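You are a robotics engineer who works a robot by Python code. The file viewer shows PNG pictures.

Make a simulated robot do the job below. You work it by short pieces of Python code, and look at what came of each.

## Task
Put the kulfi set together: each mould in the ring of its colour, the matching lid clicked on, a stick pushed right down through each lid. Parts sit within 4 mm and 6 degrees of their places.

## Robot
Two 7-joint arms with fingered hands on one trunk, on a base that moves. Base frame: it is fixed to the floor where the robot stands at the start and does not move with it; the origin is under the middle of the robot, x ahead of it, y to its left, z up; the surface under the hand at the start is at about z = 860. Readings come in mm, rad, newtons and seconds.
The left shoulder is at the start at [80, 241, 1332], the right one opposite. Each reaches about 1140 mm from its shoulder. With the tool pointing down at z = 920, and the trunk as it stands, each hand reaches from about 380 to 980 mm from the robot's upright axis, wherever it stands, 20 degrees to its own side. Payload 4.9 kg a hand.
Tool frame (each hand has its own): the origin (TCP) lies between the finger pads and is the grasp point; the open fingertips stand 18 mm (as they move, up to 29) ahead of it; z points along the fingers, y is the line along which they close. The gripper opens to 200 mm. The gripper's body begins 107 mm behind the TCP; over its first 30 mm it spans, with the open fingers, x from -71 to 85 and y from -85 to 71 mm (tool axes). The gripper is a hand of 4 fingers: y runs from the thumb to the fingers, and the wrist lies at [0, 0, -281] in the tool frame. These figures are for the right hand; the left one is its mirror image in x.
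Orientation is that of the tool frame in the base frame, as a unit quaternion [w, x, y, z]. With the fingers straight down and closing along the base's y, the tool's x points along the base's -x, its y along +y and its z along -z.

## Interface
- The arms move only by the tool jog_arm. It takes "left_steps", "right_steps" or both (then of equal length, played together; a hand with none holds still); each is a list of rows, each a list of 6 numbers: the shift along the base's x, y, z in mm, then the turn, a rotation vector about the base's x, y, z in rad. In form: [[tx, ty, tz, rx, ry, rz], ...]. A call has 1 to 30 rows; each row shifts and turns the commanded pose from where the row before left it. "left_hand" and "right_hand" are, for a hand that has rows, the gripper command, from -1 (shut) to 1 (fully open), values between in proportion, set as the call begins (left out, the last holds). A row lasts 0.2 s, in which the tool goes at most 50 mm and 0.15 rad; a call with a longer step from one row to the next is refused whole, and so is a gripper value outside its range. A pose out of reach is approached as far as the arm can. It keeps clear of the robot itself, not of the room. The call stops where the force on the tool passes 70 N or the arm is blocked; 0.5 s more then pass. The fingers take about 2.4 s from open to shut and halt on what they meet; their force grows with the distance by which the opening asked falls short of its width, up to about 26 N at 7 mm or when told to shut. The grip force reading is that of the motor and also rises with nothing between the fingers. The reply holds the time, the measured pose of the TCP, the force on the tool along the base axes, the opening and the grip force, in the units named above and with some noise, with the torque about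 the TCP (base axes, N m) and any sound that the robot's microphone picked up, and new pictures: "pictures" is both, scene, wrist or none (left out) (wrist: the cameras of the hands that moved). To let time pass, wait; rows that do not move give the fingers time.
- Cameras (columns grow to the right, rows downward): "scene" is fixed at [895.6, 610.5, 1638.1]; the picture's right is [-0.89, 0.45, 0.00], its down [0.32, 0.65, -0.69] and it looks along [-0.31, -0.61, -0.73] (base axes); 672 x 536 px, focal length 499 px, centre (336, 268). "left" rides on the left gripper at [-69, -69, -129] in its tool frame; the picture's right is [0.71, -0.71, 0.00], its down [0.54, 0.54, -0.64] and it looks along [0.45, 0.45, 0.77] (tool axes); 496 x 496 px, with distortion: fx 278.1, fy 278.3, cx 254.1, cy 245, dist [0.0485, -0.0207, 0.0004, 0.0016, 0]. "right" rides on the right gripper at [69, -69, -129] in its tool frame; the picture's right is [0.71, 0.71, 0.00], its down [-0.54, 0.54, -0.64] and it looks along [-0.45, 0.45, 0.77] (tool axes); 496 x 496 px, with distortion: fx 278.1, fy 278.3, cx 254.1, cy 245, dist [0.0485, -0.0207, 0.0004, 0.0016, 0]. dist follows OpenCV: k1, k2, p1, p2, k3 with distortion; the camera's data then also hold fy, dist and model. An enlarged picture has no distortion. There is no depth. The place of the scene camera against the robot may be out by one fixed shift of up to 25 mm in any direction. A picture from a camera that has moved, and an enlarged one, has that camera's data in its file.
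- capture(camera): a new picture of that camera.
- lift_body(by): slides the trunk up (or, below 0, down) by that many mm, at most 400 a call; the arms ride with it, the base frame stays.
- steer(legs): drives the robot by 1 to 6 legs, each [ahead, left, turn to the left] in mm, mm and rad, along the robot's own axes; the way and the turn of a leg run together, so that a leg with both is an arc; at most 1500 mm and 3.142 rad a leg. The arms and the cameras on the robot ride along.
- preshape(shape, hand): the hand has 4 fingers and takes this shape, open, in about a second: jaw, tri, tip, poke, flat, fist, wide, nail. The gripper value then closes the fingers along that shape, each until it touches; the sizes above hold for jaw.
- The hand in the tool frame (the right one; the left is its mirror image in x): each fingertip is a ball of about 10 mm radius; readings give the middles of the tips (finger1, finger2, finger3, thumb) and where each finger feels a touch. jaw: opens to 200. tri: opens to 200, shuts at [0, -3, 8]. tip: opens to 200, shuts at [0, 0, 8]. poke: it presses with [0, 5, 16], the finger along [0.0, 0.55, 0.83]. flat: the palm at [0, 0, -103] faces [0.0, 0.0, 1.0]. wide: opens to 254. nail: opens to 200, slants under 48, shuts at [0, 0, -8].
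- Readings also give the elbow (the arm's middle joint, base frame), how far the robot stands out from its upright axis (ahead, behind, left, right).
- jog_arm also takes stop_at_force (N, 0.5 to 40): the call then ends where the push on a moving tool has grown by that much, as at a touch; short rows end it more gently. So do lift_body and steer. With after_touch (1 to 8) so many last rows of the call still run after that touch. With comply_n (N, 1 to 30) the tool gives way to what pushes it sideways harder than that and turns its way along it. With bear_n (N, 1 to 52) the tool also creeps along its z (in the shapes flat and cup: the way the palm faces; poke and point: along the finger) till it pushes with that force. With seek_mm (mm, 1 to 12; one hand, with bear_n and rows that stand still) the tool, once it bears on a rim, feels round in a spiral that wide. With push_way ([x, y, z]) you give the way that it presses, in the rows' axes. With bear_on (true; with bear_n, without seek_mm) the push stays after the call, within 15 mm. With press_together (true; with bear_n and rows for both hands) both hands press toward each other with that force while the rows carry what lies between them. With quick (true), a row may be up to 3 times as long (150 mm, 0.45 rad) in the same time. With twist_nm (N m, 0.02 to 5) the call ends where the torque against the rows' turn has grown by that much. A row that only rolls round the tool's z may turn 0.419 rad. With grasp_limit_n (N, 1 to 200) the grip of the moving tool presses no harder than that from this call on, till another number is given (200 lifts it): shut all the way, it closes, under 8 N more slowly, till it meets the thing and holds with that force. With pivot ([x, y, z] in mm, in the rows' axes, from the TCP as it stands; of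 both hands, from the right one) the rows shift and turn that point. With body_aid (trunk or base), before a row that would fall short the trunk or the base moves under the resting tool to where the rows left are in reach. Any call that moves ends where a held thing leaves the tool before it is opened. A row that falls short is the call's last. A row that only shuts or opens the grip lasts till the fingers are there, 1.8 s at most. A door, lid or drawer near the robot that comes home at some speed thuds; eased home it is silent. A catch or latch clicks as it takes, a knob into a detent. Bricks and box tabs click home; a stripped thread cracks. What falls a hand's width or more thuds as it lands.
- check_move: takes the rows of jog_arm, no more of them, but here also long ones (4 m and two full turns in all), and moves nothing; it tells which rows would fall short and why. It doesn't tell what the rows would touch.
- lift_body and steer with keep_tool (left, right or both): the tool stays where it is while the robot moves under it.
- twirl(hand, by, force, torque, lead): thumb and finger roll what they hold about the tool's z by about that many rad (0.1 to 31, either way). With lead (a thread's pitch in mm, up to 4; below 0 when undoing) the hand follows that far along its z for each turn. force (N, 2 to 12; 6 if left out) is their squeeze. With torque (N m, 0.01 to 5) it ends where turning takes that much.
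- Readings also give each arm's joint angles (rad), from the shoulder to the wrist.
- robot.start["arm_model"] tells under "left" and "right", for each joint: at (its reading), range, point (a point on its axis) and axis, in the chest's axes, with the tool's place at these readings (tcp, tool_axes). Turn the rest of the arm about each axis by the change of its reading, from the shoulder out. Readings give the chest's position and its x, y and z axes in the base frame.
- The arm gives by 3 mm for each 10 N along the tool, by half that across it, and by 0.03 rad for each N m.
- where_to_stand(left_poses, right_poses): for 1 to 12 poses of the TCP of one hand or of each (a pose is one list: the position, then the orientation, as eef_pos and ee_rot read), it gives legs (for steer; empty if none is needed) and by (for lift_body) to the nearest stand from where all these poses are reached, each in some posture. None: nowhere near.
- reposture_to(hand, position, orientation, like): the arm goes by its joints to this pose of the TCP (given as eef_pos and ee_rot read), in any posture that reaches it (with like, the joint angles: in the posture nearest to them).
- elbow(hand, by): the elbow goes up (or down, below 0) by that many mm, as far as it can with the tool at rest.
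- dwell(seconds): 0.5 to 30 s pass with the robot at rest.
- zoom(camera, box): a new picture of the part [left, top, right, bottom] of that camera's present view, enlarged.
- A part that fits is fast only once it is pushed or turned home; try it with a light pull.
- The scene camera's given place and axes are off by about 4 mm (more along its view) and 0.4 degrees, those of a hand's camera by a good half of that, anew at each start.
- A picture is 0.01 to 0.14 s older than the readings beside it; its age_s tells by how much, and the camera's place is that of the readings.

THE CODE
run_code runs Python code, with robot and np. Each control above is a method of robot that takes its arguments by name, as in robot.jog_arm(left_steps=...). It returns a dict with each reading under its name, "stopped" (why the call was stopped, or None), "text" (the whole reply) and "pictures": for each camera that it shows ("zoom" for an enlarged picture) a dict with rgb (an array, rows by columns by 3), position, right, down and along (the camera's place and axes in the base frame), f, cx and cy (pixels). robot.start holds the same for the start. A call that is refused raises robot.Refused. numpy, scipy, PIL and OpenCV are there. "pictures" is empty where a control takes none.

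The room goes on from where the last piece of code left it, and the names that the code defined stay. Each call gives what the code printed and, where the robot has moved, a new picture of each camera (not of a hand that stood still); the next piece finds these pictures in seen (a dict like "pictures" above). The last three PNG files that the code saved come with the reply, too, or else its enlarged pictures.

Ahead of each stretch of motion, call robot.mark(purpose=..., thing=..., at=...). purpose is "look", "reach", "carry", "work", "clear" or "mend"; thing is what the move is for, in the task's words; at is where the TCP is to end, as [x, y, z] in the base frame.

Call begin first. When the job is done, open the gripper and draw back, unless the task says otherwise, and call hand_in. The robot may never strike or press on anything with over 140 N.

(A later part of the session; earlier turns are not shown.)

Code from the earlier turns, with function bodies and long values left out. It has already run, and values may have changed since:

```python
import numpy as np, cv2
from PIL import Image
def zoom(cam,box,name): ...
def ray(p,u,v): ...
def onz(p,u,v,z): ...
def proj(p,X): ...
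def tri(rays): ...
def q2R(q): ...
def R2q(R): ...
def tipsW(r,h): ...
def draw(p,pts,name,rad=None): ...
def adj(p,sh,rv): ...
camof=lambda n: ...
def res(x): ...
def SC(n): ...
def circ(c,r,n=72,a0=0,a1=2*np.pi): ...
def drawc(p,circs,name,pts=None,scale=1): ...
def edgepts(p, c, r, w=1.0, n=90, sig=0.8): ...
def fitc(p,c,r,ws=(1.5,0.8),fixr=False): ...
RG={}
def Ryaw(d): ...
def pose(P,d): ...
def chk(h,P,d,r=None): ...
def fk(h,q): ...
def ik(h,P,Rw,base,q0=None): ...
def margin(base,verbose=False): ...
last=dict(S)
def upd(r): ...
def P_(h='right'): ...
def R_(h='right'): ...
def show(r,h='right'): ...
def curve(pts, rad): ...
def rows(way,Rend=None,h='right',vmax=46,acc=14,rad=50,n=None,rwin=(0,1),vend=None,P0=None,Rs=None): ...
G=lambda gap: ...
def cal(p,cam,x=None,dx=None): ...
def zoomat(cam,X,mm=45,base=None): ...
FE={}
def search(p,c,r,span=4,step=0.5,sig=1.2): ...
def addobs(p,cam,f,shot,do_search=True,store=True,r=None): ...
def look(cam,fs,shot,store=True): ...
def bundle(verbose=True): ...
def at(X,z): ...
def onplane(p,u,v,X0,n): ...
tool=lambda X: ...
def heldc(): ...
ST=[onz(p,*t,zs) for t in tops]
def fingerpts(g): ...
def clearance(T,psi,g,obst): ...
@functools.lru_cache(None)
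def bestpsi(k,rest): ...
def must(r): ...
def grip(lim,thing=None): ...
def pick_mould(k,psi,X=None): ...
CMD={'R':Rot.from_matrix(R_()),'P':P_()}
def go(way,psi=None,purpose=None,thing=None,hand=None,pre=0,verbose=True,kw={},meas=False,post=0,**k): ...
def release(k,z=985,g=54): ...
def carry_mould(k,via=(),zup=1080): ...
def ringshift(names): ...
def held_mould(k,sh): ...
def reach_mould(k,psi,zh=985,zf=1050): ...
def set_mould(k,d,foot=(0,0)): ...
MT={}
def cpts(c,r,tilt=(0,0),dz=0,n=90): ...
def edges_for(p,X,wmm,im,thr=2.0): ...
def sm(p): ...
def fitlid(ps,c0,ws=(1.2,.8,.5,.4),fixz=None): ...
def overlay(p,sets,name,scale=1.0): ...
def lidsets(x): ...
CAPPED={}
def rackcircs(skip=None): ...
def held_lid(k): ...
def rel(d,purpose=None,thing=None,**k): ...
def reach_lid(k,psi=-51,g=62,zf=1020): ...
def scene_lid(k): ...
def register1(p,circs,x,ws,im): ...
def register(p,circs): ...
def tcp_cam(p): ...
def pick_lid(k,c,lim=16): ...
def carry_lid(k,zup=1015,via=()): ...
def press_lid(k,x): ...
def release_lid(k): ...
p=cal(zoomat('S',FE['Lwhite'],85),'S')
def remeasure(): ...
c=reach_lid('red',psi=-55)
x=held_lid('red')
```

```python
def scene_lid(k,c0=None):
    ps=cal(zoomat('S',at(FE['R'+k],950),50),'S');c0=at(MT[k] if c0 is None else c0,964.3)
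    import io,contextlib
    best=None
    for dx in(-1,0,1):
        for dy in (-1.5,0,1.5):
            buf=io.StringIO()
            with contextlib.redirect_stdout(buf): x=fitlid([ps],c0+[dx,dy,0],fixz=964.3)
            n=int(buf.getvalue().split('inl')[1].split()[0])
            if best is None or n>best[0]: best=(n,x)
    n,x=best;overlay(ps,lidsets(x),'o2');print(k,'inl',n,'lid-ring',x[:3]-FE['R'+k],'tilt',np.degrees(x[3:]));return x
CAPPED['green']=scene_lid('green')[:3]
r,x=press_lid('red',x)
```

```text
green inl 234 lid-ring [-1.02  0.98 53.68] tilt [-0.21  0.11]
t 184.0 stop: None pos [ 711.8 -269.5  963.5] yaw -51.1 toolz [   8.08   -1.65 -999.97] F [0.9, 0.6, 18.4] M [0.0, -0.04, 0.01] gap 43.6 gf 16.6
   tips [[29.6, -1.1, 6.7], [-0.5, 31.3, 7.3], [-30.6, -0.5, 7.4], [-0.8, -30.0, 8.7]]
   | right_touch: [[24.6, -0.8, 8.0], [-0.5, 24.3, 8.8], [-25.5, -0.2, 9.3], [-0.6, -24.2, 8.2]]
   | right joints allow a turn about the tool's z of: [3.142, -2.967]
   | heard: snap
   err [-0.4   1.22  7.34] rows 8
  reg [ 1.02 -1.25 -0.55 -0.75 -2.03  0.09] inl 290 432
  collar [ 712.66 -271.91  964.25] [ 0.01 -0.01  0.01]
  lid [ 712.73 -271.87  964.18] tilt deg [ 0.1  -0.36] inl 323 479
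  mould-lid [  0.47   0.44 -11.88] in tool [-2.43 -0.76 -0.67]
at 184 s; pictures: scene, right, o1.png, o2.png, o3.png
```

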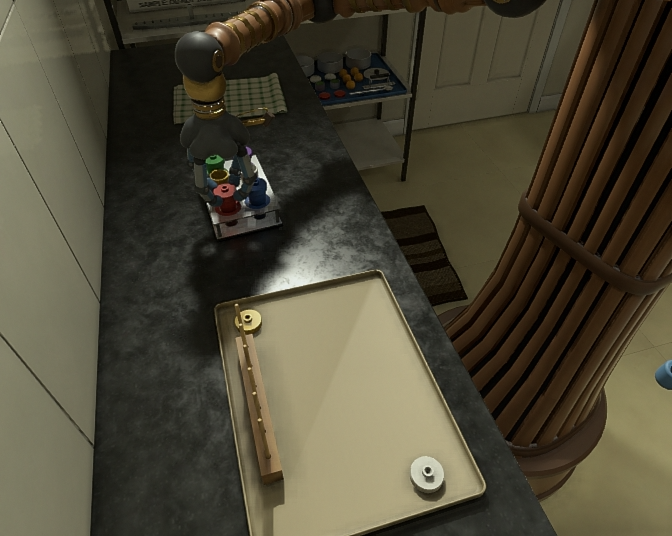

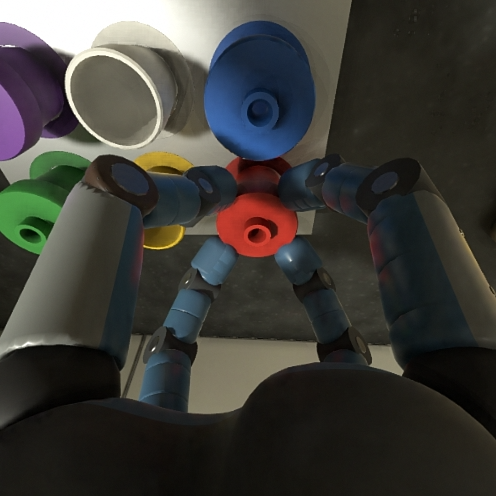

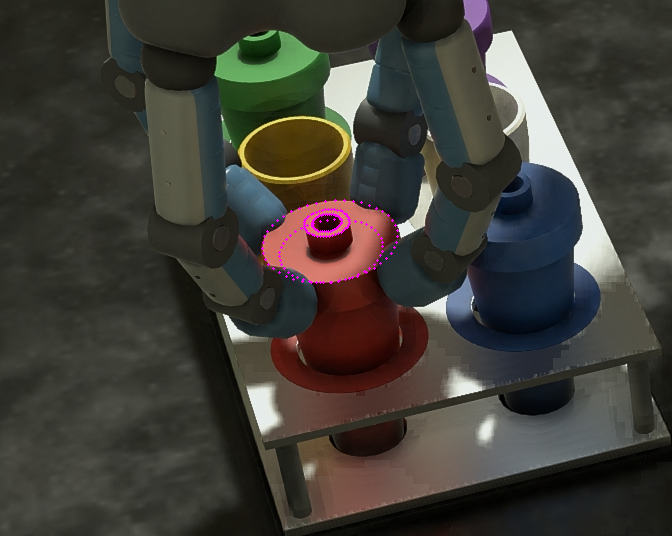

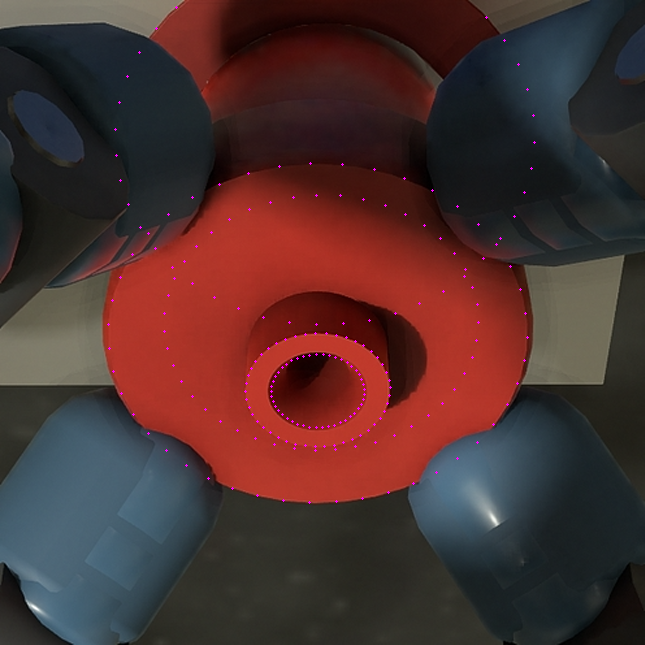

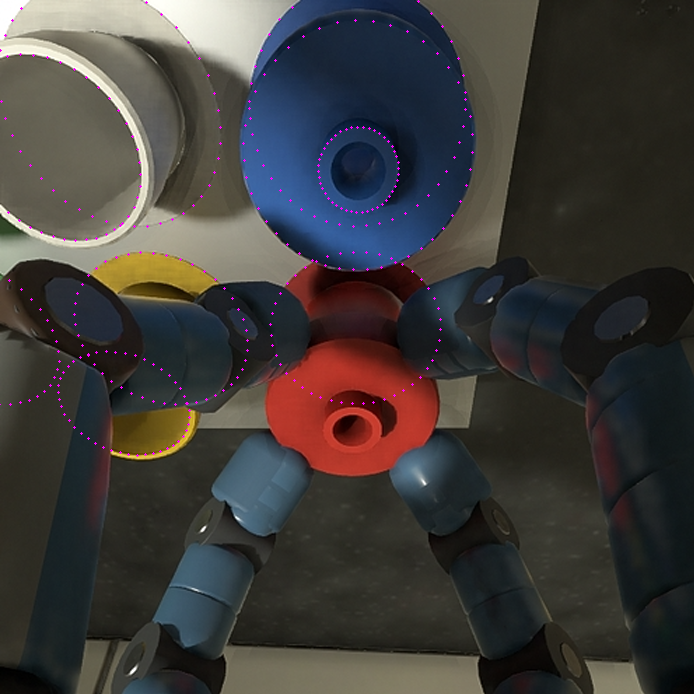

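```python
release_lid('red')
c=reach_lid('white',psi=-55,g=58)
CAPPED['red']=scene_lid('red')[:3];remeasure()
assert np.linalg.norm(c-FE['Lwhite'])<3
pick_lid('white',c)
carry_lid('white')
x=held_lid('white')
```

```text
unloaded [-0.4, -0.1, 2.3]
t 193.2 stop: None pos [632.3 405.  903.1] yaw -55.3 toolz [  -5.31    2.78 -999.98] F [-0.9, 0.8, 0.4] M [0.0, -0.02, 0.01] gap 57.9 gf 0.1
   tips [[37.4, 0.4, 8.1], [-0.1, 39.8, 7.6], [-38.1, 0.4, 7.6], [0.2, -37.9, 8.2]]
   | right joints allow a turn about the tool's z of: [2.443, -3.84]
   err [-2.41  1.88 -1.9 ] rows 21
R bwhite Lwhite [636.4  403.84 883.42] [1.69 0.72 0.  ] r 8.06 inl 0.99 n 89 
red inl 227 lid-ring [-0.42 -0.75 53.68] tilt [-0.23 -0.02]
white [0.01 0.   0.  ] (np.float64(18.40839485238168), np.float64(0.9333333333333333), 90)
yellow [-0.01 -0.02  0.  ] (np.float64(18.388465421353352), np.float64(0.9550561797752809), 89)
tcp_cam [634.63 405.56 904.29] read [632.3 405.  903.1] d [ 1.77 -1.72]
t 195.0 stop: stopped in row 6 (right hand): the force on the tool changed by as much as was asked; the commanded pose now lies on the row's line, as far along as the tool got pos [636.9 402.6 882.8] yaw -55.3 toolz [  -4.47    0.08 -999.99] F [-0.3, 0.5, -0.3] M [0.01, 0.03, -0.01] gap 58.1 gf 0.1
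   tips [[37.4, 0.4, 8.1], [-0.8, 37.7, 7.8], [-38.1, 0.4, 7.6], [0.2, -37.9, 8.2]]
   | right joints allow a turn about the tool's z of: [2.618, -3.84]
   | stopped in row 6 (right hand): the force on the tool changed by as much as was asked; the commanded pose now lies on the row's line, as far along as the tool got
   err [1.03 0.73 4.8 ] rows 7
t 195.9 stop: None pos [636.8 402.4 883.3] yaw -55.3 toolz [  -4.47    0.08 -999.99] F [-0.2, -0.6, 0.9] M [-0.05, 0.01, 0.01] gap 43.5 gf 6.0
   tips [[33.4, 0.2, 8.3], [1.1, 33.5, 7.8], [-31.6, -0.1, 7.6], [-0.2, -31.6, 9.2]]
   | right_touch: [[25.3, -0.3, 9.6], [-0.1, 24.7, 9.8], [-23.1, -0.2, 9.7], [-0.9, -27.1, 13.7]]
   | right joints allow a turn about the tool's z of: [2.443, -3.84]
t 201.8 stop: None pos [ 638.9 -330.6  980.6] yaw -51.2 toolz [    0.94    -2.67 -1000.  ] F [-0.5, 0.5, -0.4] M [-0.03, 0.0, 0.02] gap 43.5 gf 16.1
   tips [[30.6, 0.4, 7.2], [-0.3, 32.6, 8.0], [-29.6, 1.4, 6.5], [-0.2, -28.7, 7.6]]
   | right_touch: [[25.2, 0.4, 7.2], [-0.3, 25.4, 8.2], [-23.3, 0.5, 8.0], [0.4, -22.7, 9.3]]
   | right joints allow a turn about the tool's z of: [3.142, -2.967]
   err [-1.3  -1.03 -0.4 ] rows 24
  reg [-0.2   0.13 -0.07 -1.84 -1.35  0.46] inl 415 783
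  collar [ 640.29 -329.75  979.57] [-0.12  0.1  -0.1 ]
  lid [ 639.95 -329.48  979.66] tilt deg [-0.52 -0.59] inl 146 356
  mould-lid [ -0.08  -0.1  -27.36] in tool [0.22 1.52 0.93]
at 202 s; pictures: scene, right, o1.png, o2.png, o3.png
```

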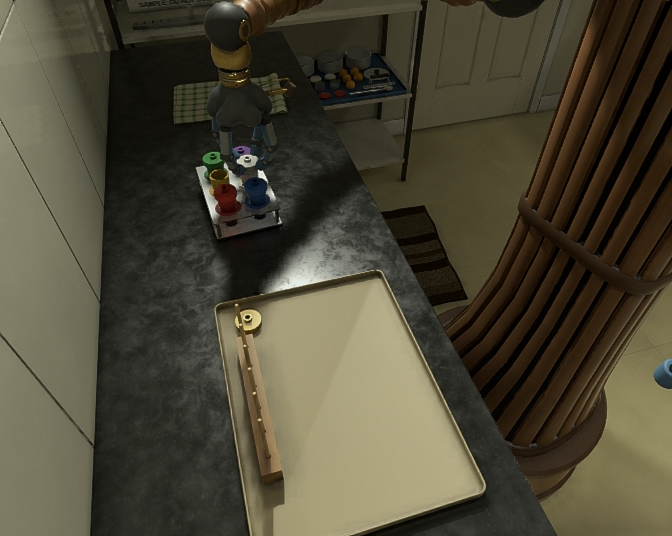

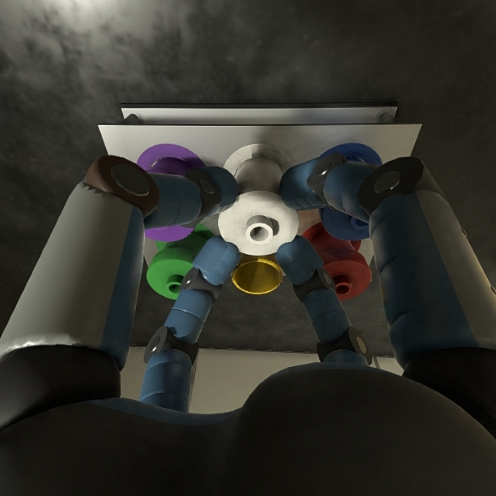

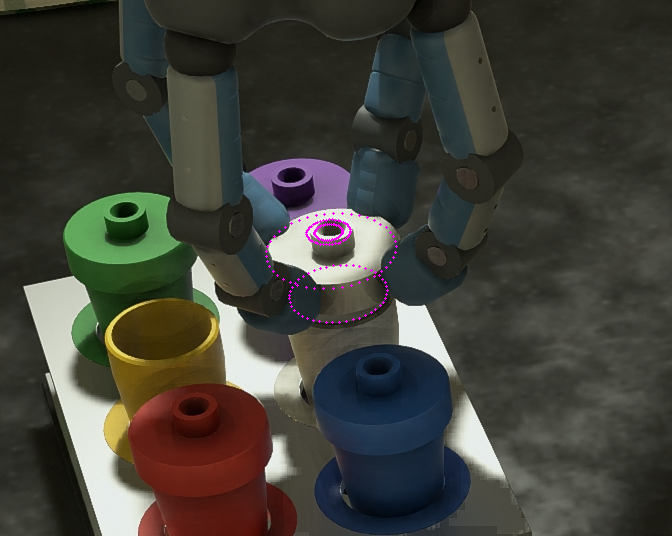

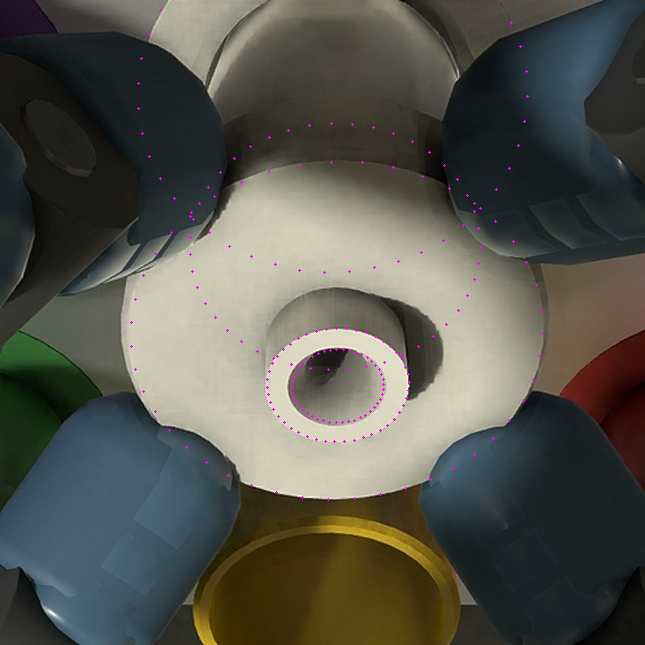

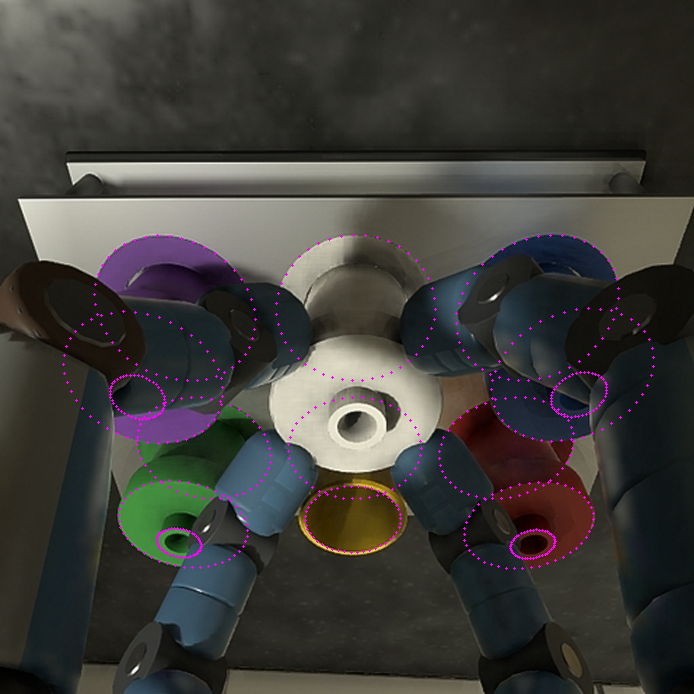

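```python
import io,contextlib
def fitq(ps,c0,**k):
    buf=io.StringIO()
    with contextlib.redirect_stdout(buf): x=fitlid(ps,c0,**k)
    return int(buf.getvalue().split('inl')[1].split()[0]),x
def held_lid(k):
    T=P_()
    pw=cal(robot.zoom(camera='right',box=[90,30,420,360])['pictures']['zoom'],'R')
    dx=register(pw,rackcircs(k))
    pr=adj(cal(zoomat('R',T-[0,0,12],38),'R'),dx[:3],dx[3:]/1000);ps=cal(zoomat('S',T-[0,0,20],55),'S')
    c0=T+R_()@heldc()
    b=fitc(pr,search(pr,c0,8,4),8,ws=(.9,.6));uv=proj(pr,b[0])[0]
    n,x=max([fitq([ps,pr],onz(pr,*uv,c0[2]+dz)) for dz in np.arange(-3,3.1,.75)],key=lambda o:o[0])
    print('  lid',x[:3],'tilt',np.degrees(x[3:]),'inl',n,'mould-lid',MT[k]-x[:3])
    overlay(ps,lidsets(x)+[cpts(MT[k],18.38)],'o1');overlay(pr,lidsets(x)+[cpts(MT[k],18.38),cpts(FE['R'+k],29)],'o2',1.3)
    return x
x=held_lid('white')
```

```text
reg [-0.24  0.09 -0.07 -1.71 -1.48  0.57] inl 407 776
  lid [ 638.77 -329.52  981.26] tilt [-0.74  0.04] inl 318 mould-lid [  1.1   -0.05 -28.96]
at 202 s; pictures: o1.png, o2.png
```

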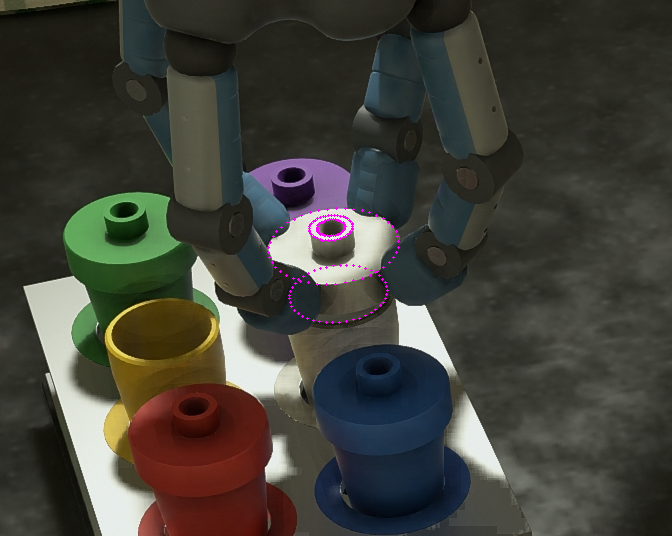

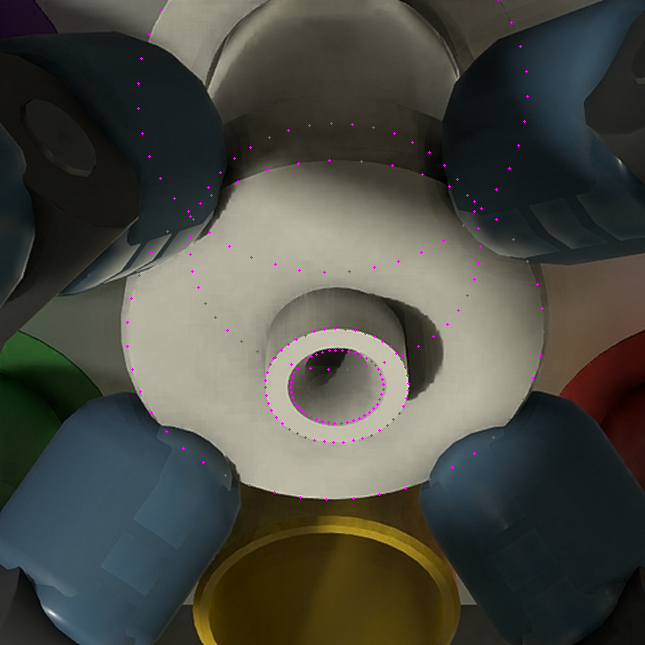

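```python
r,x=press_lid('white',x)
```

```text
t 204.0 stop: None pos [ 640.4 -329.5  963. ] yaw -51.1 toolz [   3.61   -1.73 -999.99] F [-0.9, 0.0, 18.4] M [-0.01, 0.05, 0.0] gap 42.5 gf 16.1
   tips [[30.6, 0.4, 7.2], [0.1, 30.7, 7.5], [-30.4, -0.2, 6.4], [0.0, -29.6, 7.9]]
   | right_touch: [[24.8, -1.0, 8.1], [0.2, 25.8, 8.9], [-23.7, -0.3, 8.9], [0.0, -22.9, 9.5]]
   | right joints allow a turn about the tool's z of: [3.142, -2.967]
   | heard: snap
   err [-0.57  0.38  7.56] rows 9
  reg [-0.83 -0.01  0.42 -0.38 -0.87 -1.16] inl 451 802
  lid [ 640.32 -329.77  964.26] tilt [-0.08  0.19] inl 331 mould-lid [ -0.45   0.2  -11.96]
at 204 s; pictures: scene, right, o1.png, o2.png
```

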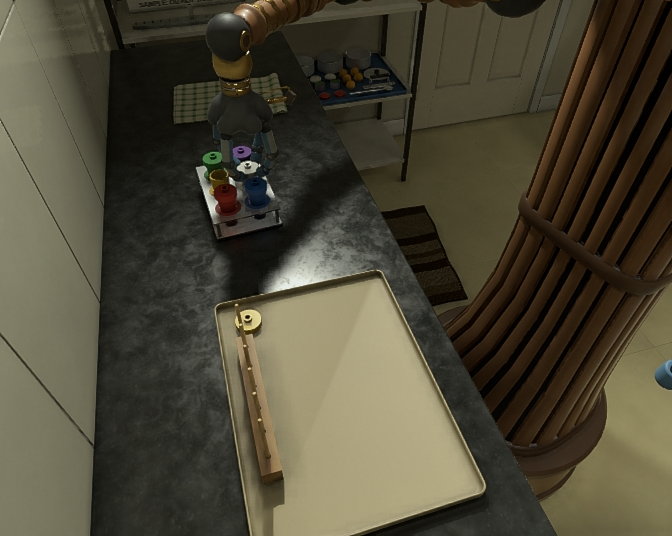

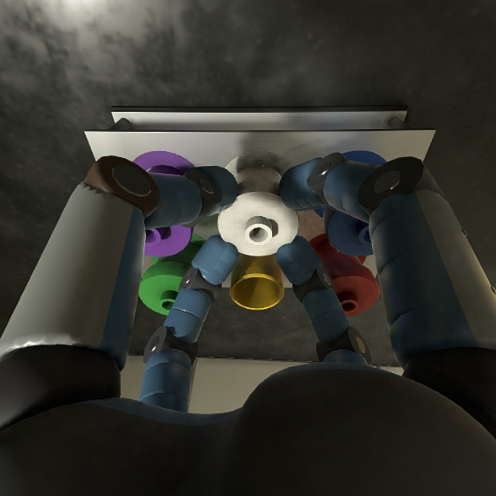

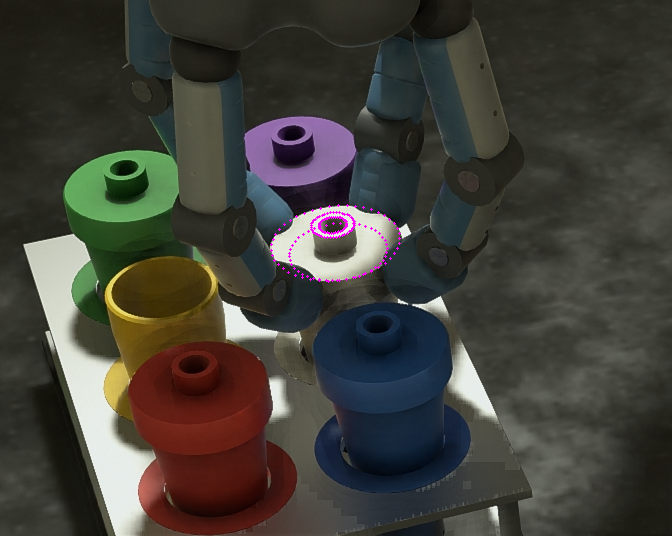

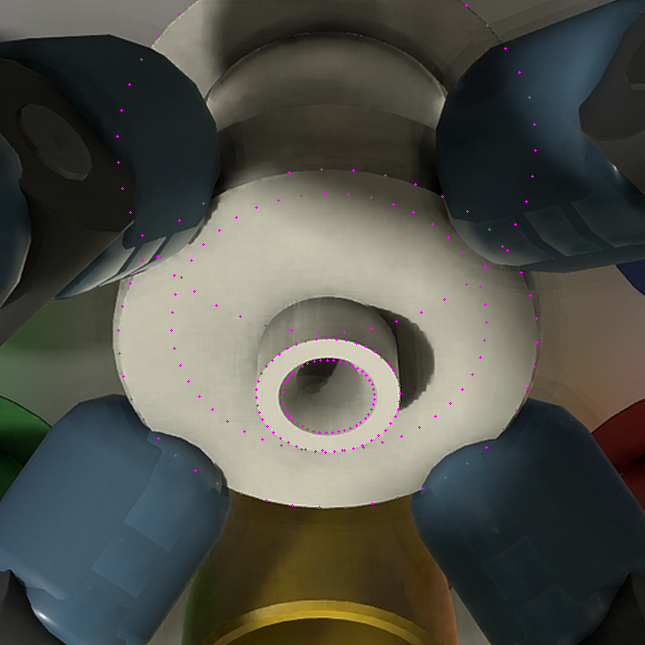

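```python
release_lid('white')
X=FE['Lyellow']
must(go([at(CMD['P'],1020),at(X,1010),at(X,920)],-59.5,'reach','yellow lid',vmax=42,acc=12,vend=9,rad=[24,70],rwin=(0.1,.7)))
o=look('R',['Lyellow'],'by');c=o['Lyellow'][0]
CAPPED['white']=scene_lid('white')[:3];remeasure()
p=cal(zoomat('S',P_()+[0,20,50],130),'S');overlay(p,[cpts(ST[0],3)],'o1')
p=cal(robot.zoom(camera='right',box=[100,80,480,460])['pictures']['zoom'],'R');overlay(p,[cpts(at(c,876),24),cpts(at(c,897.5),50)],'o2',1.5)
```

```text
unloaded [-0.8, -1.0, 1.6]
t 211.2 stop: None pos [776.9  16.8 921.7] yaw -59.5 toolz [  -2.48    3.72 -999.99] F [0.2, -0.8, -0.1] M [0.02, -0.01, 0.04] gap 57.1 gf 0.1
   tips [[39.3, -0.2, 8.2], [-0.2, 38.6, 8.4], [-39.2, -0.3, 7.3], [-0.2, -39.6, 7.6]]
   | right joints allow a turn about the tool's z of: [2.618, -3.491]
   err [2.04 0.51 1.7 ] rows 15
R by Lyellow [771.72  19.19 883.42] [-3.14  2.9   0.  ] r 8.19 inl 0.60 n 70 BAD
white inl 170 lid-ring [-0.99 -0.01 53.67] tilt [-0.53 -0.48]
Traceback (most recent call last):
  File "code61", line 6, in <module>
    CAPPED['white']=scene_lid('white')[:3];remeasure()
                                           ~~~~~~~~~^^
  File "code56", line 6, in remeasure
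    out=fitc(p,MT[k],18.35,ws=(.9,.6));print(k,out[0]-MT[k],out[1:])
  File "code8", line 37, in fitc
    s=least_squares(f,[c[0],c[1],r],loss='cauchy',f_scale=0.15)
  File "code8", line 36, in <lambda>
    f=lambda x: np.hypot(P[:,0]-x[0],P[:,1]-x[1])-(r if fixr else x[2])
                         ~^^^^^
IndexError: too many indices for array: array is 1-dimensional, but 2 were indexed
at 211 s; pictures: scene, right, o2.png
```

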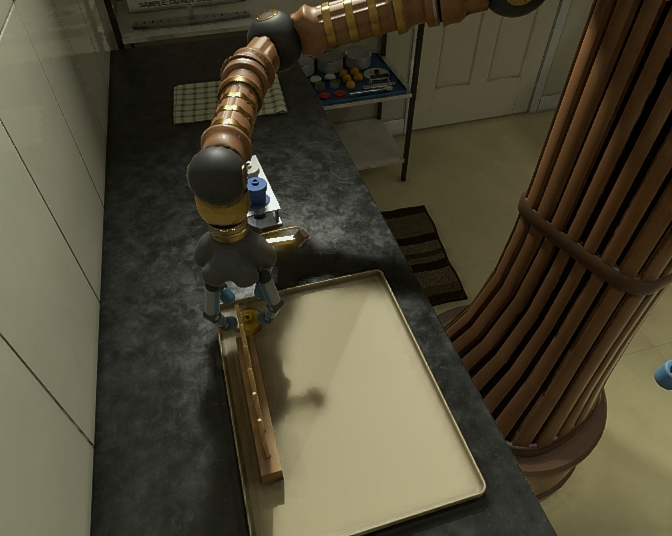

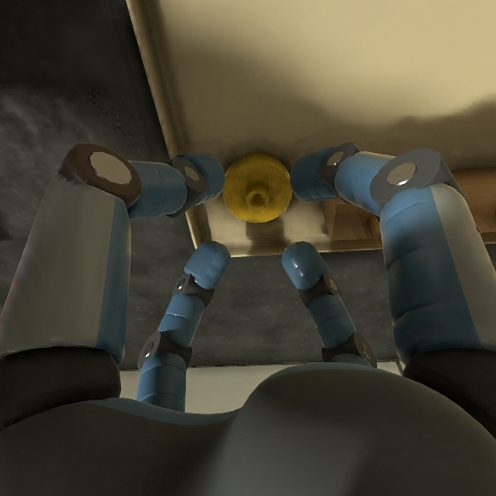

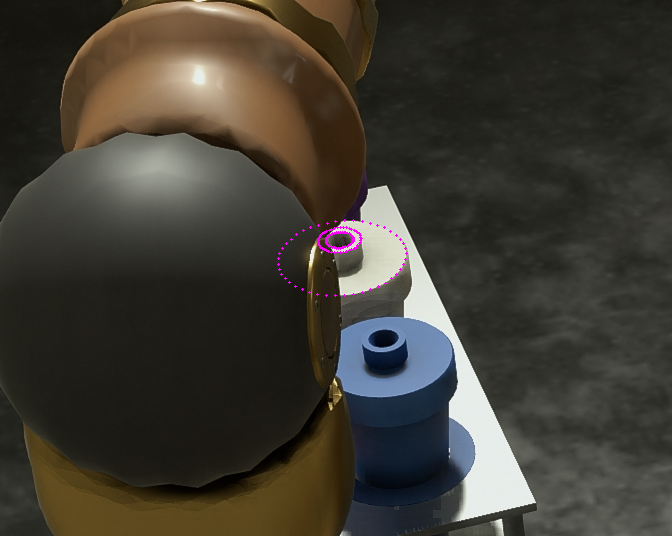

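```python
pr=cal(zoomat('R',FE['Lyellow'],40),'R')
n,xl=max([fitq([pr],FE['Lyellow']+[a,b,0],fixz=883.4) for a in(-1.5,0,1.5) for b in(-1.5,0,1.5)],key=lambda o:o[0]);print(n,xl,xl[:3]-FE['Lyellow'])
overlay(pr,lidsets(xl),'o3')
print(tcp_cam(robot.capture(camera='right')['pictures']['right'])[0],CMD['P'])
p=cal(zoomat('S',P_()+[0,20,50],130),'S');overlay(p,[cpts(ST[0],3)],'o1')
p=cal(robot.zoom(camera='right',box=[130,80,430,380])['pictures']['zoom'],'R');overlay(p,[cpts(at(xl,876),24),cpts(at(xl,897.5),50)],'o2',1.5)
```

```text
178 [774.76  18.41 883.41   0.    -0.  ] [-0.1   2.12 -0.01]
[774.67  18.58 920.49] [775.37  16.41 920.42]
at 211 s; pictures: o3.png, o1.png, o2.png
```

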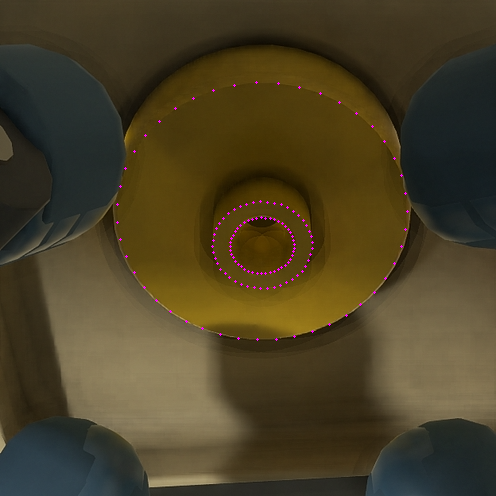

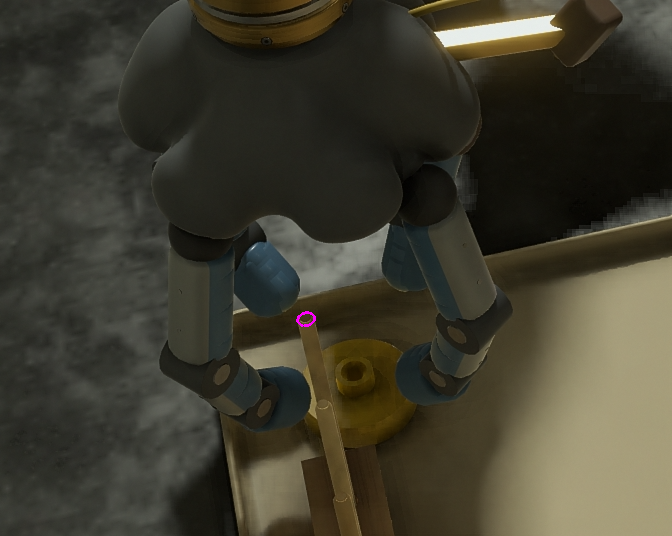

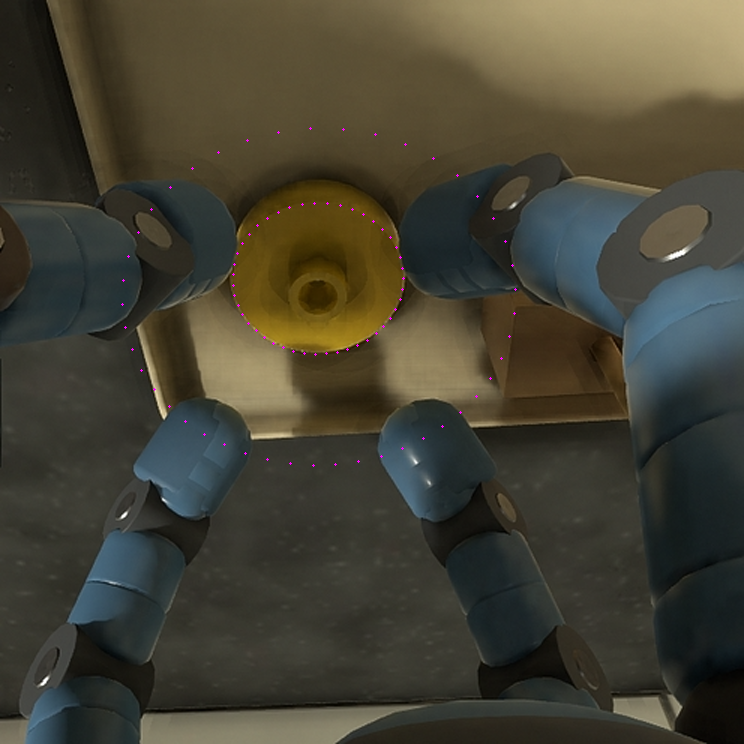

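```python
pick_lid('yellow',xl[:3])
carry_lid('yellow')
x=held_lid('yellow')
```

```text
tcp_cam [774.67  18.58 920.49] read [776.9  16.8 921.7] d [ 0.09 -0.18]
t 213.6 stop: stopped in row 10 (right hand): the force on the tool changed by as much as was asked; the commanded pose now lies on the row's line, as far along as the tool got pos [776.9  16.3 884.9] yaw -59.5 toolz [  -2.48    3.72 -999.99] F [-0.1, -1.0, 0.4] M [0.02, 0.0, 0.0] gap 57.4 gf 0.0
   tips [[39.3, -0.2, 8.2], [-0.2, 38.6, 8.4], [-39.2, -0.3, 7.3], [-0.2, -39.6, 7.6]]
   | right_touch: [-, -, [-36.8, 1.7, 19.5], -]
   | right joints allow a turn about the tool's z of: [2.793, -3.491]
   | stopped in row 10 (right hand): the force on the tool changed by as much as was asked; the commanded pose now lies on the row's line, as far along as the tool got
   err [1.44 0.06 6.9 ] rows 10
t 215.0 stop: None pos [775.8  15.6 882.8] yaw -59.5 toolz [  -2.48    3.72 -999.99] F [0.0, 0.1, -0.1] M [-0.02, -0.03, 0.0] gap 43.6 gf 16.0
   tips [[30.5, 0.0, 7.9], [0.1, 31.3, 8.0], [-31.3, -0.3, 7.9], [0.7, -30.3, 8.6]]
   | right_touch: [[23.4, 0.9, 8.8], [-1.1, 24.9, 8.3], [-23.4, -1.0, 9.2], [0.9, -24.0, 7.8]]
   | right joints allow a turn about the tool's z of: [2.793, -3.491]
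t 219.2 stop: None pos [ 704.1 -337.1  979.4] yaw -50.7 toolz [    2.66     0.95 -1000.  ] F [-0.6, -0.1, -0.1] M [-0.01, -0.02, 0.02] gap 43.4 gf 15.8
   tips [[30.5, 0.0, 7.9], [0.1, 31.3, 8.0], [-31.3, -0.3, 7.9], [0.7, -30.3, 8.6]]
   | right_touch: [[24.1, -0.6, 8.7], [-1.1, 24.9, 7.8], [-23.7, -1.7, 9.9], [1.2, -24.2, 7.4]]
   | right joints allow a turn about the tool's z of: [3.142, -2.793]
   err [-2.14 -0.98 -1.6 ] rows 16
  reg [-0.38 -2.06  0.58  1.89 -3.37  0.43] inl 646 910
  lid [ 704.49 -338.25  979.48] tilt [-0.14 -0.37] inl 311 mould-lid [  1.89   0.84 -27.18]
at 219 s; pictures: scene, right, o1.png, o2.png
```

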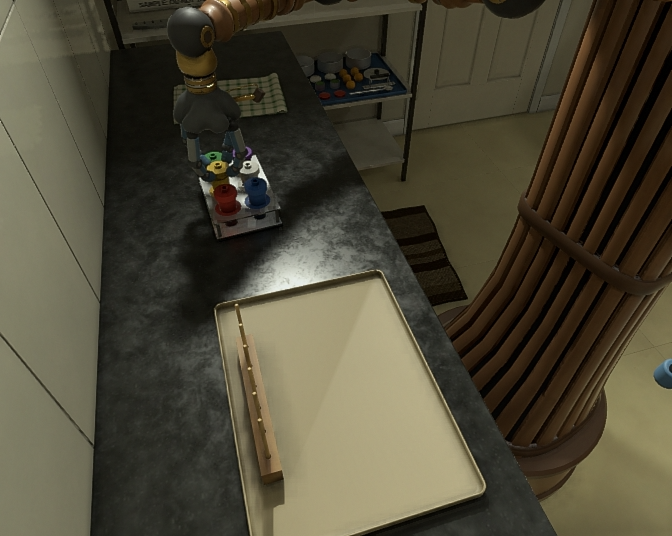

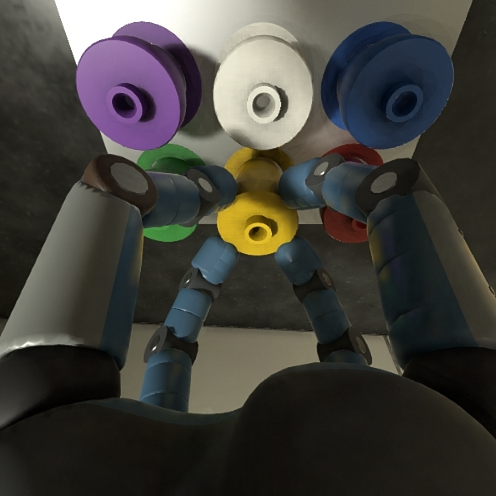

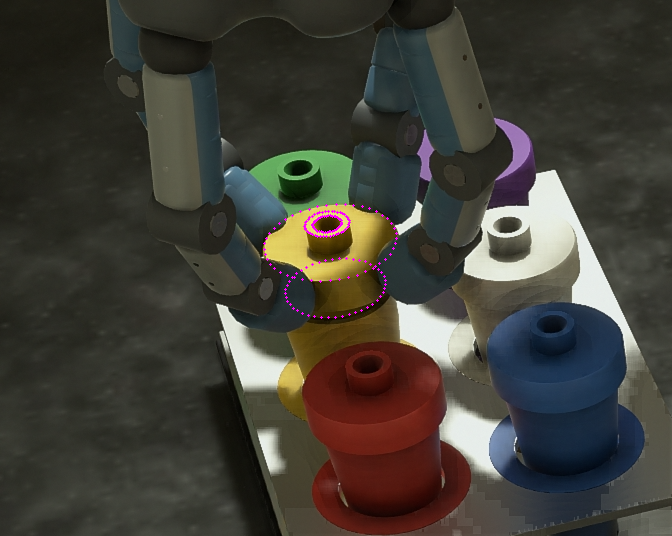

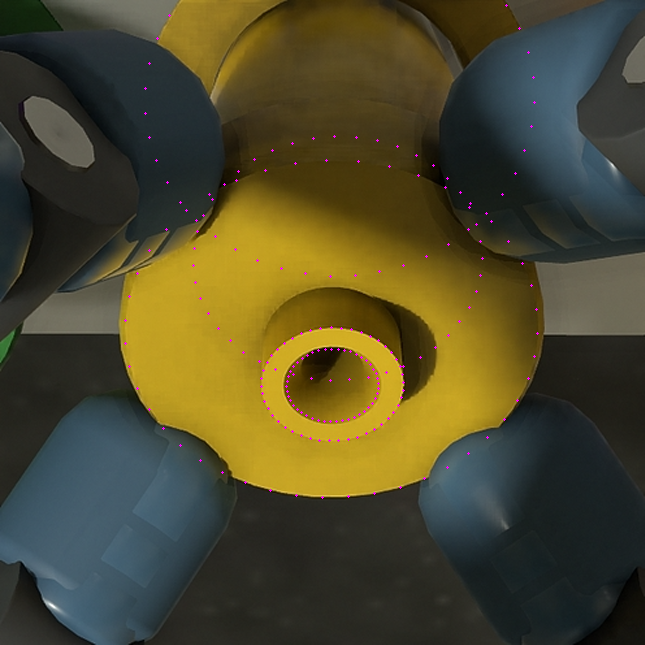

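```python
def press_lid(k,x):
    d=MT[k]-x[:3];depth=x[2]-964.3+8.5
    t=CMD['P']+[d[0],d[1],0]
    r=go([t-[0,0,2],t-[0,0,depth]],None,'work',k+' lid',vmax=3.5,acc=3,rad=1,kw=dict(stop_at_force=26))
    if not r['stopped']: CMD['P']=t-[0,0,depth]
    return r,held_lid(k)
r,x=press_lid('yellow',x)
p=cal(zoomat('S',[820,190,960],130),'S');overlay(p,[cpts(s,3) for s in ST],'o3')
```

```text
t 221.3 stop: None pos [ 706.4 -335.7  962.1] yaw -50.8 toolz [   4.47    0.09 -999.99] F [-0.8, -2.0, 15.5] M [-0.06, 0.04, 0.02] gap 43.7 gf 15.9
   tips [[30.5, 0.0, 7.9], [-0.3, 30.9, 6.9], [-31.3, -0.3, 7.9], [0.7, -30.3, 8.6]]
   | right_touch: [[24.3, 0.9, 9.0], [-1.1, 24.1, 8.8], [-23.6, -1.6, 8.6], [0.6, -23.7, 8.2]]
   | right joints allow a turn about the tool's z of: [3.142, -2.793]
   | heard: snap
   err [-1.19 -0.18  5.18] rows 8
  reg [ 0.83 -2.14 -0.33  1.82 -2.88  1.09] inl 576 800
  lid [ 706.67 -336.81  964.26] tilt [-0.36  0.03] inl 323 mould-lid [ -0.29  -0.6  -11.96]
at 221 s; pictures: scene, right, o1.png, o2.png, o3.png
```

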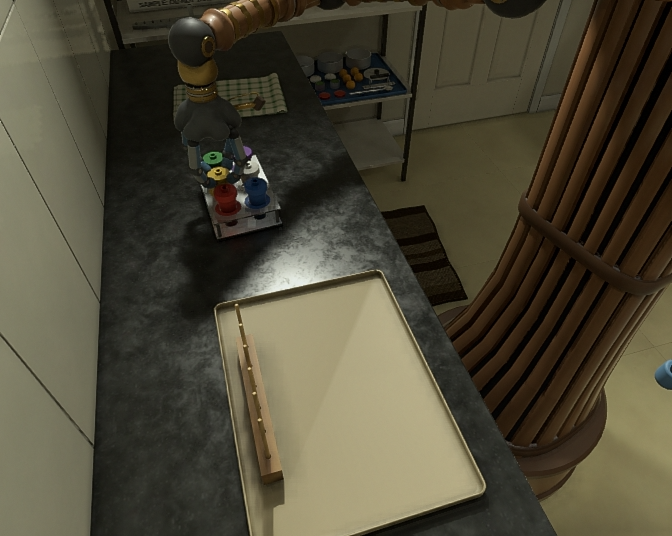

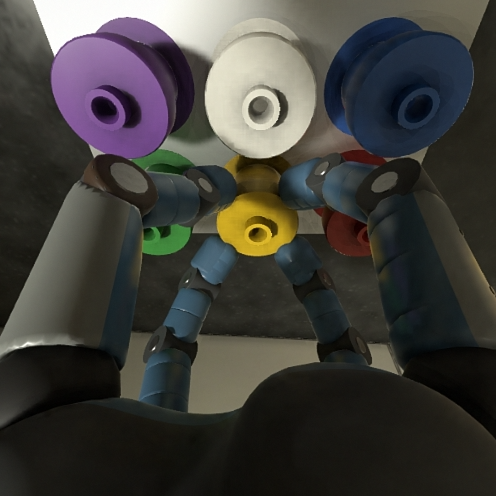

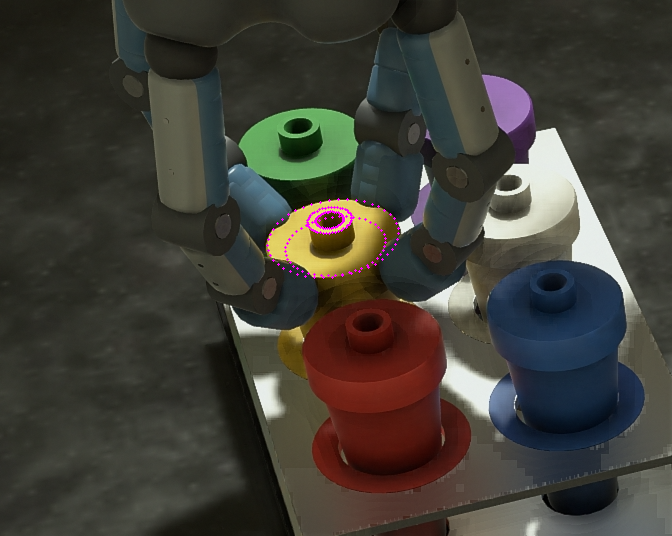

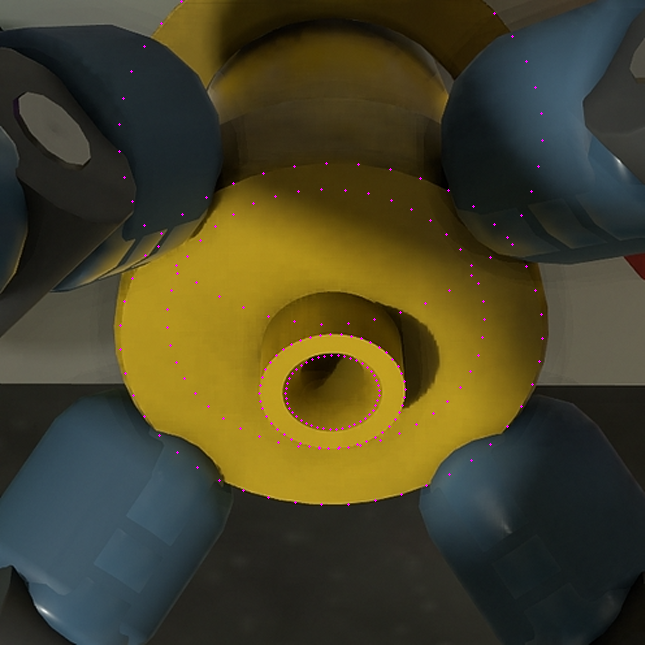

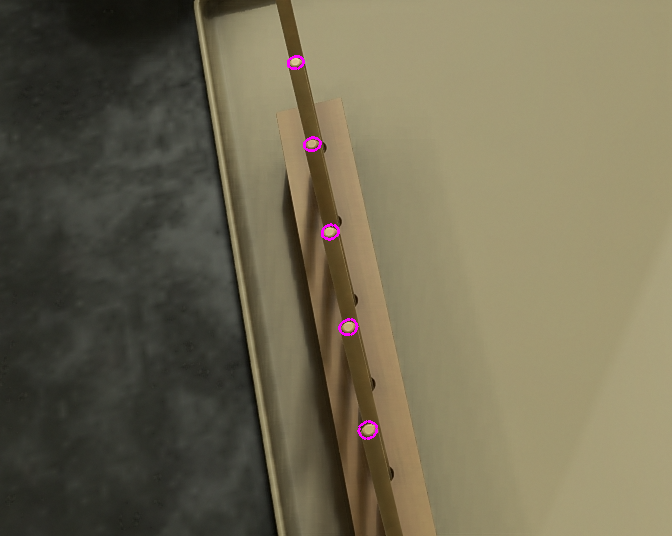

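```python
release_lid('yellow')
X=ST[0]
must(go([at(CMD['P'],1065),at(X,1070),at(X,1038)],-51,'reach','stick',hand=G(30),vmax=44,acc=12,vend=10,rad=[55,26],rwin=(0.1,.7)))
p1=zoomat('R',ST[0],40);overlay(cal(p1,'R'),[cpts(s,3) for s in ST],'o1',1.3)
p2=zoomat('S',ST[0],50);overlay(cal(p2,'S'),[cpts(s,3) for s in ST],'o2')
print(tcp_cam(robot.capture(camera='right')['pictures']['right'])[0],CMD['P'],last['right_joint angles'])
```

```text
unloaded [-0.1, 0.2, 0.4]
t 228.8 stop: None pos [ 799.3   87.7 1039.3] yaw -50.8 toolz [   -0.86    -1.81 -1000.  ] F [0.1, -0.6, -0.1] M [-0.02, 0.02, 0.02] gap 29.7 gf 0.1
   tips [[24.8, 0.5, 8.0], [-0.2, 24.4, 7.5], [-25.3, 0.4, 8.1], [-0.2, -24.9, 8.1]]
   | right joints allow a turn about the tool's z of: [2.618, -3.316]
   err [-1.76 -0.6   1.3 ] rows 16
[ 799.87   88.91 1038.47] [ 800.62   88.15 1038.33] [0.522, 1.457, -1.487, 1.574, 1.452, -1.655, 0.456]
at 229 s; pictures: scene, right, o1.png, o2.png
```

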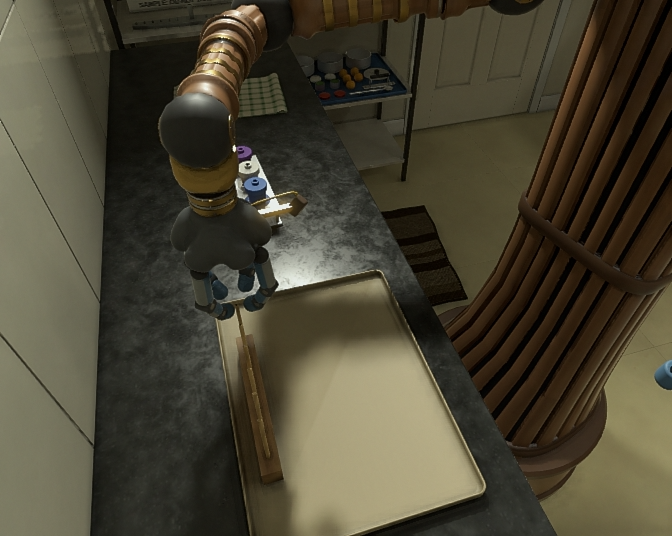

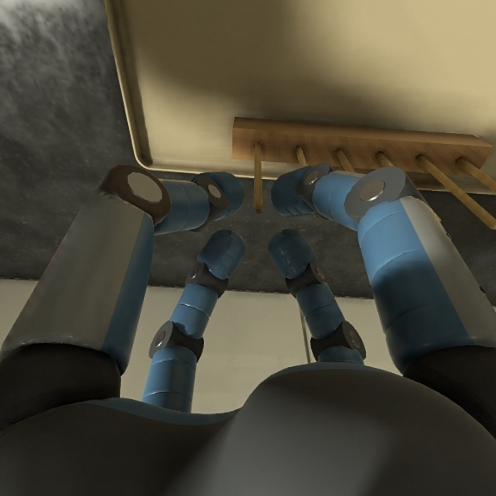

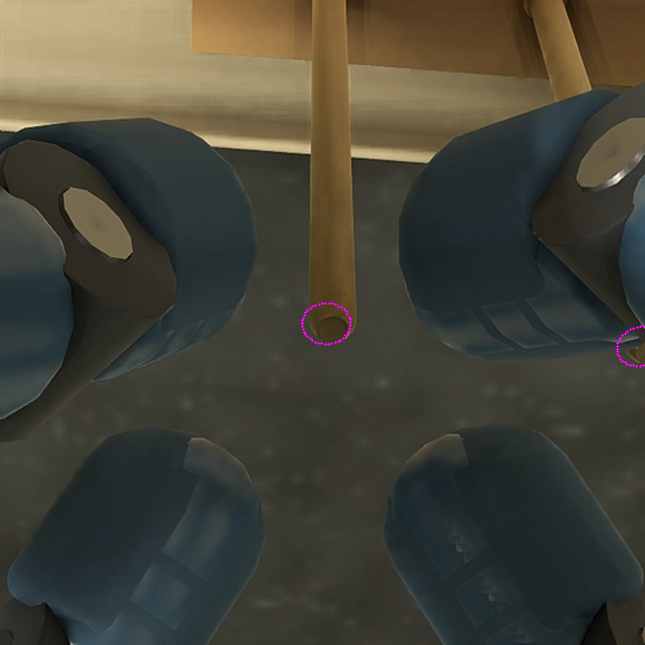

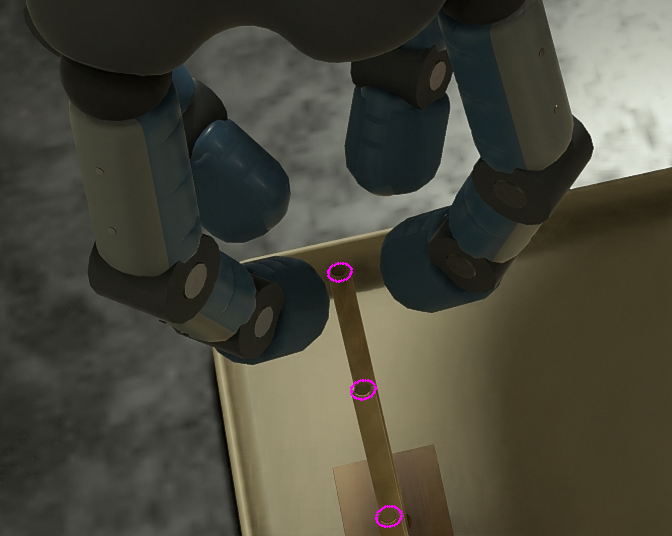

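```python
t=CMD['P']+[1.4,0.5,0]
must(go([at(t,1028),at(t,1000)],None,'reach','stick',vmax=14,acc=7,rad=5))
r=grip(12)
p1=zoomat('R',P_()-[0,0,40],70);Image.fromarray(p1['rgb']).save('o1.png')
p2=zoomat('S',P_()-[0,0,30],80);Image.fromarray(p2['rgb']).save('o2.png')
```

```text
t 230.4 stop: None pos [ 800.3   89.  1000.4] yaw -50.8 toolz [   -2.67    -0.95 -1000.  ] F [0.4, 1.0, 0.0] M [0.01, -0.01, 0.05] gap 29.7 gf 0.0
   tips [[24.8, 0.5, 8.0], [-0.2, 24.4, 7.5], [-25.3, 0.4, 8.1], [-0.2, -24.9, 8.1]]
   | right joints allow a turn about the tool's z of: [2.618, -3.316]
   err [-1.72  0.35  0.4 ] rows 5
t 231.9 stop: None pos [ 800.4   89.  1000.3] yaw -50.8 toolz [   -0.86    -1.81 -1000.  ] F [-0.6, -0.5, -0.3] M [0.01, -0.01, -0.02] gap 0.0 gf 8.3
   tips [[11.0, 0.4, 7.6], [-0.5, 11.5, 7.6], [-8.8, -0.4, 9.0], [-0.4, -9.4, 7.5]]
   | left_mean force: [-0.15, -0.27, 0.08]
   | right_mean force: [0.0, 0.05, 0.2]
   | right_touch: [[4.3, 0.8, 7.9], [1.3, 4.3, 8.3], [-2.2, 0.8, 9.2], [-0.2, -1.8, 8.2]]
   | right joints allow a turn about the tool's z of: [2.618, -3.316]
at 232 s; pictures: scene, right, o1.png, o2.png
```

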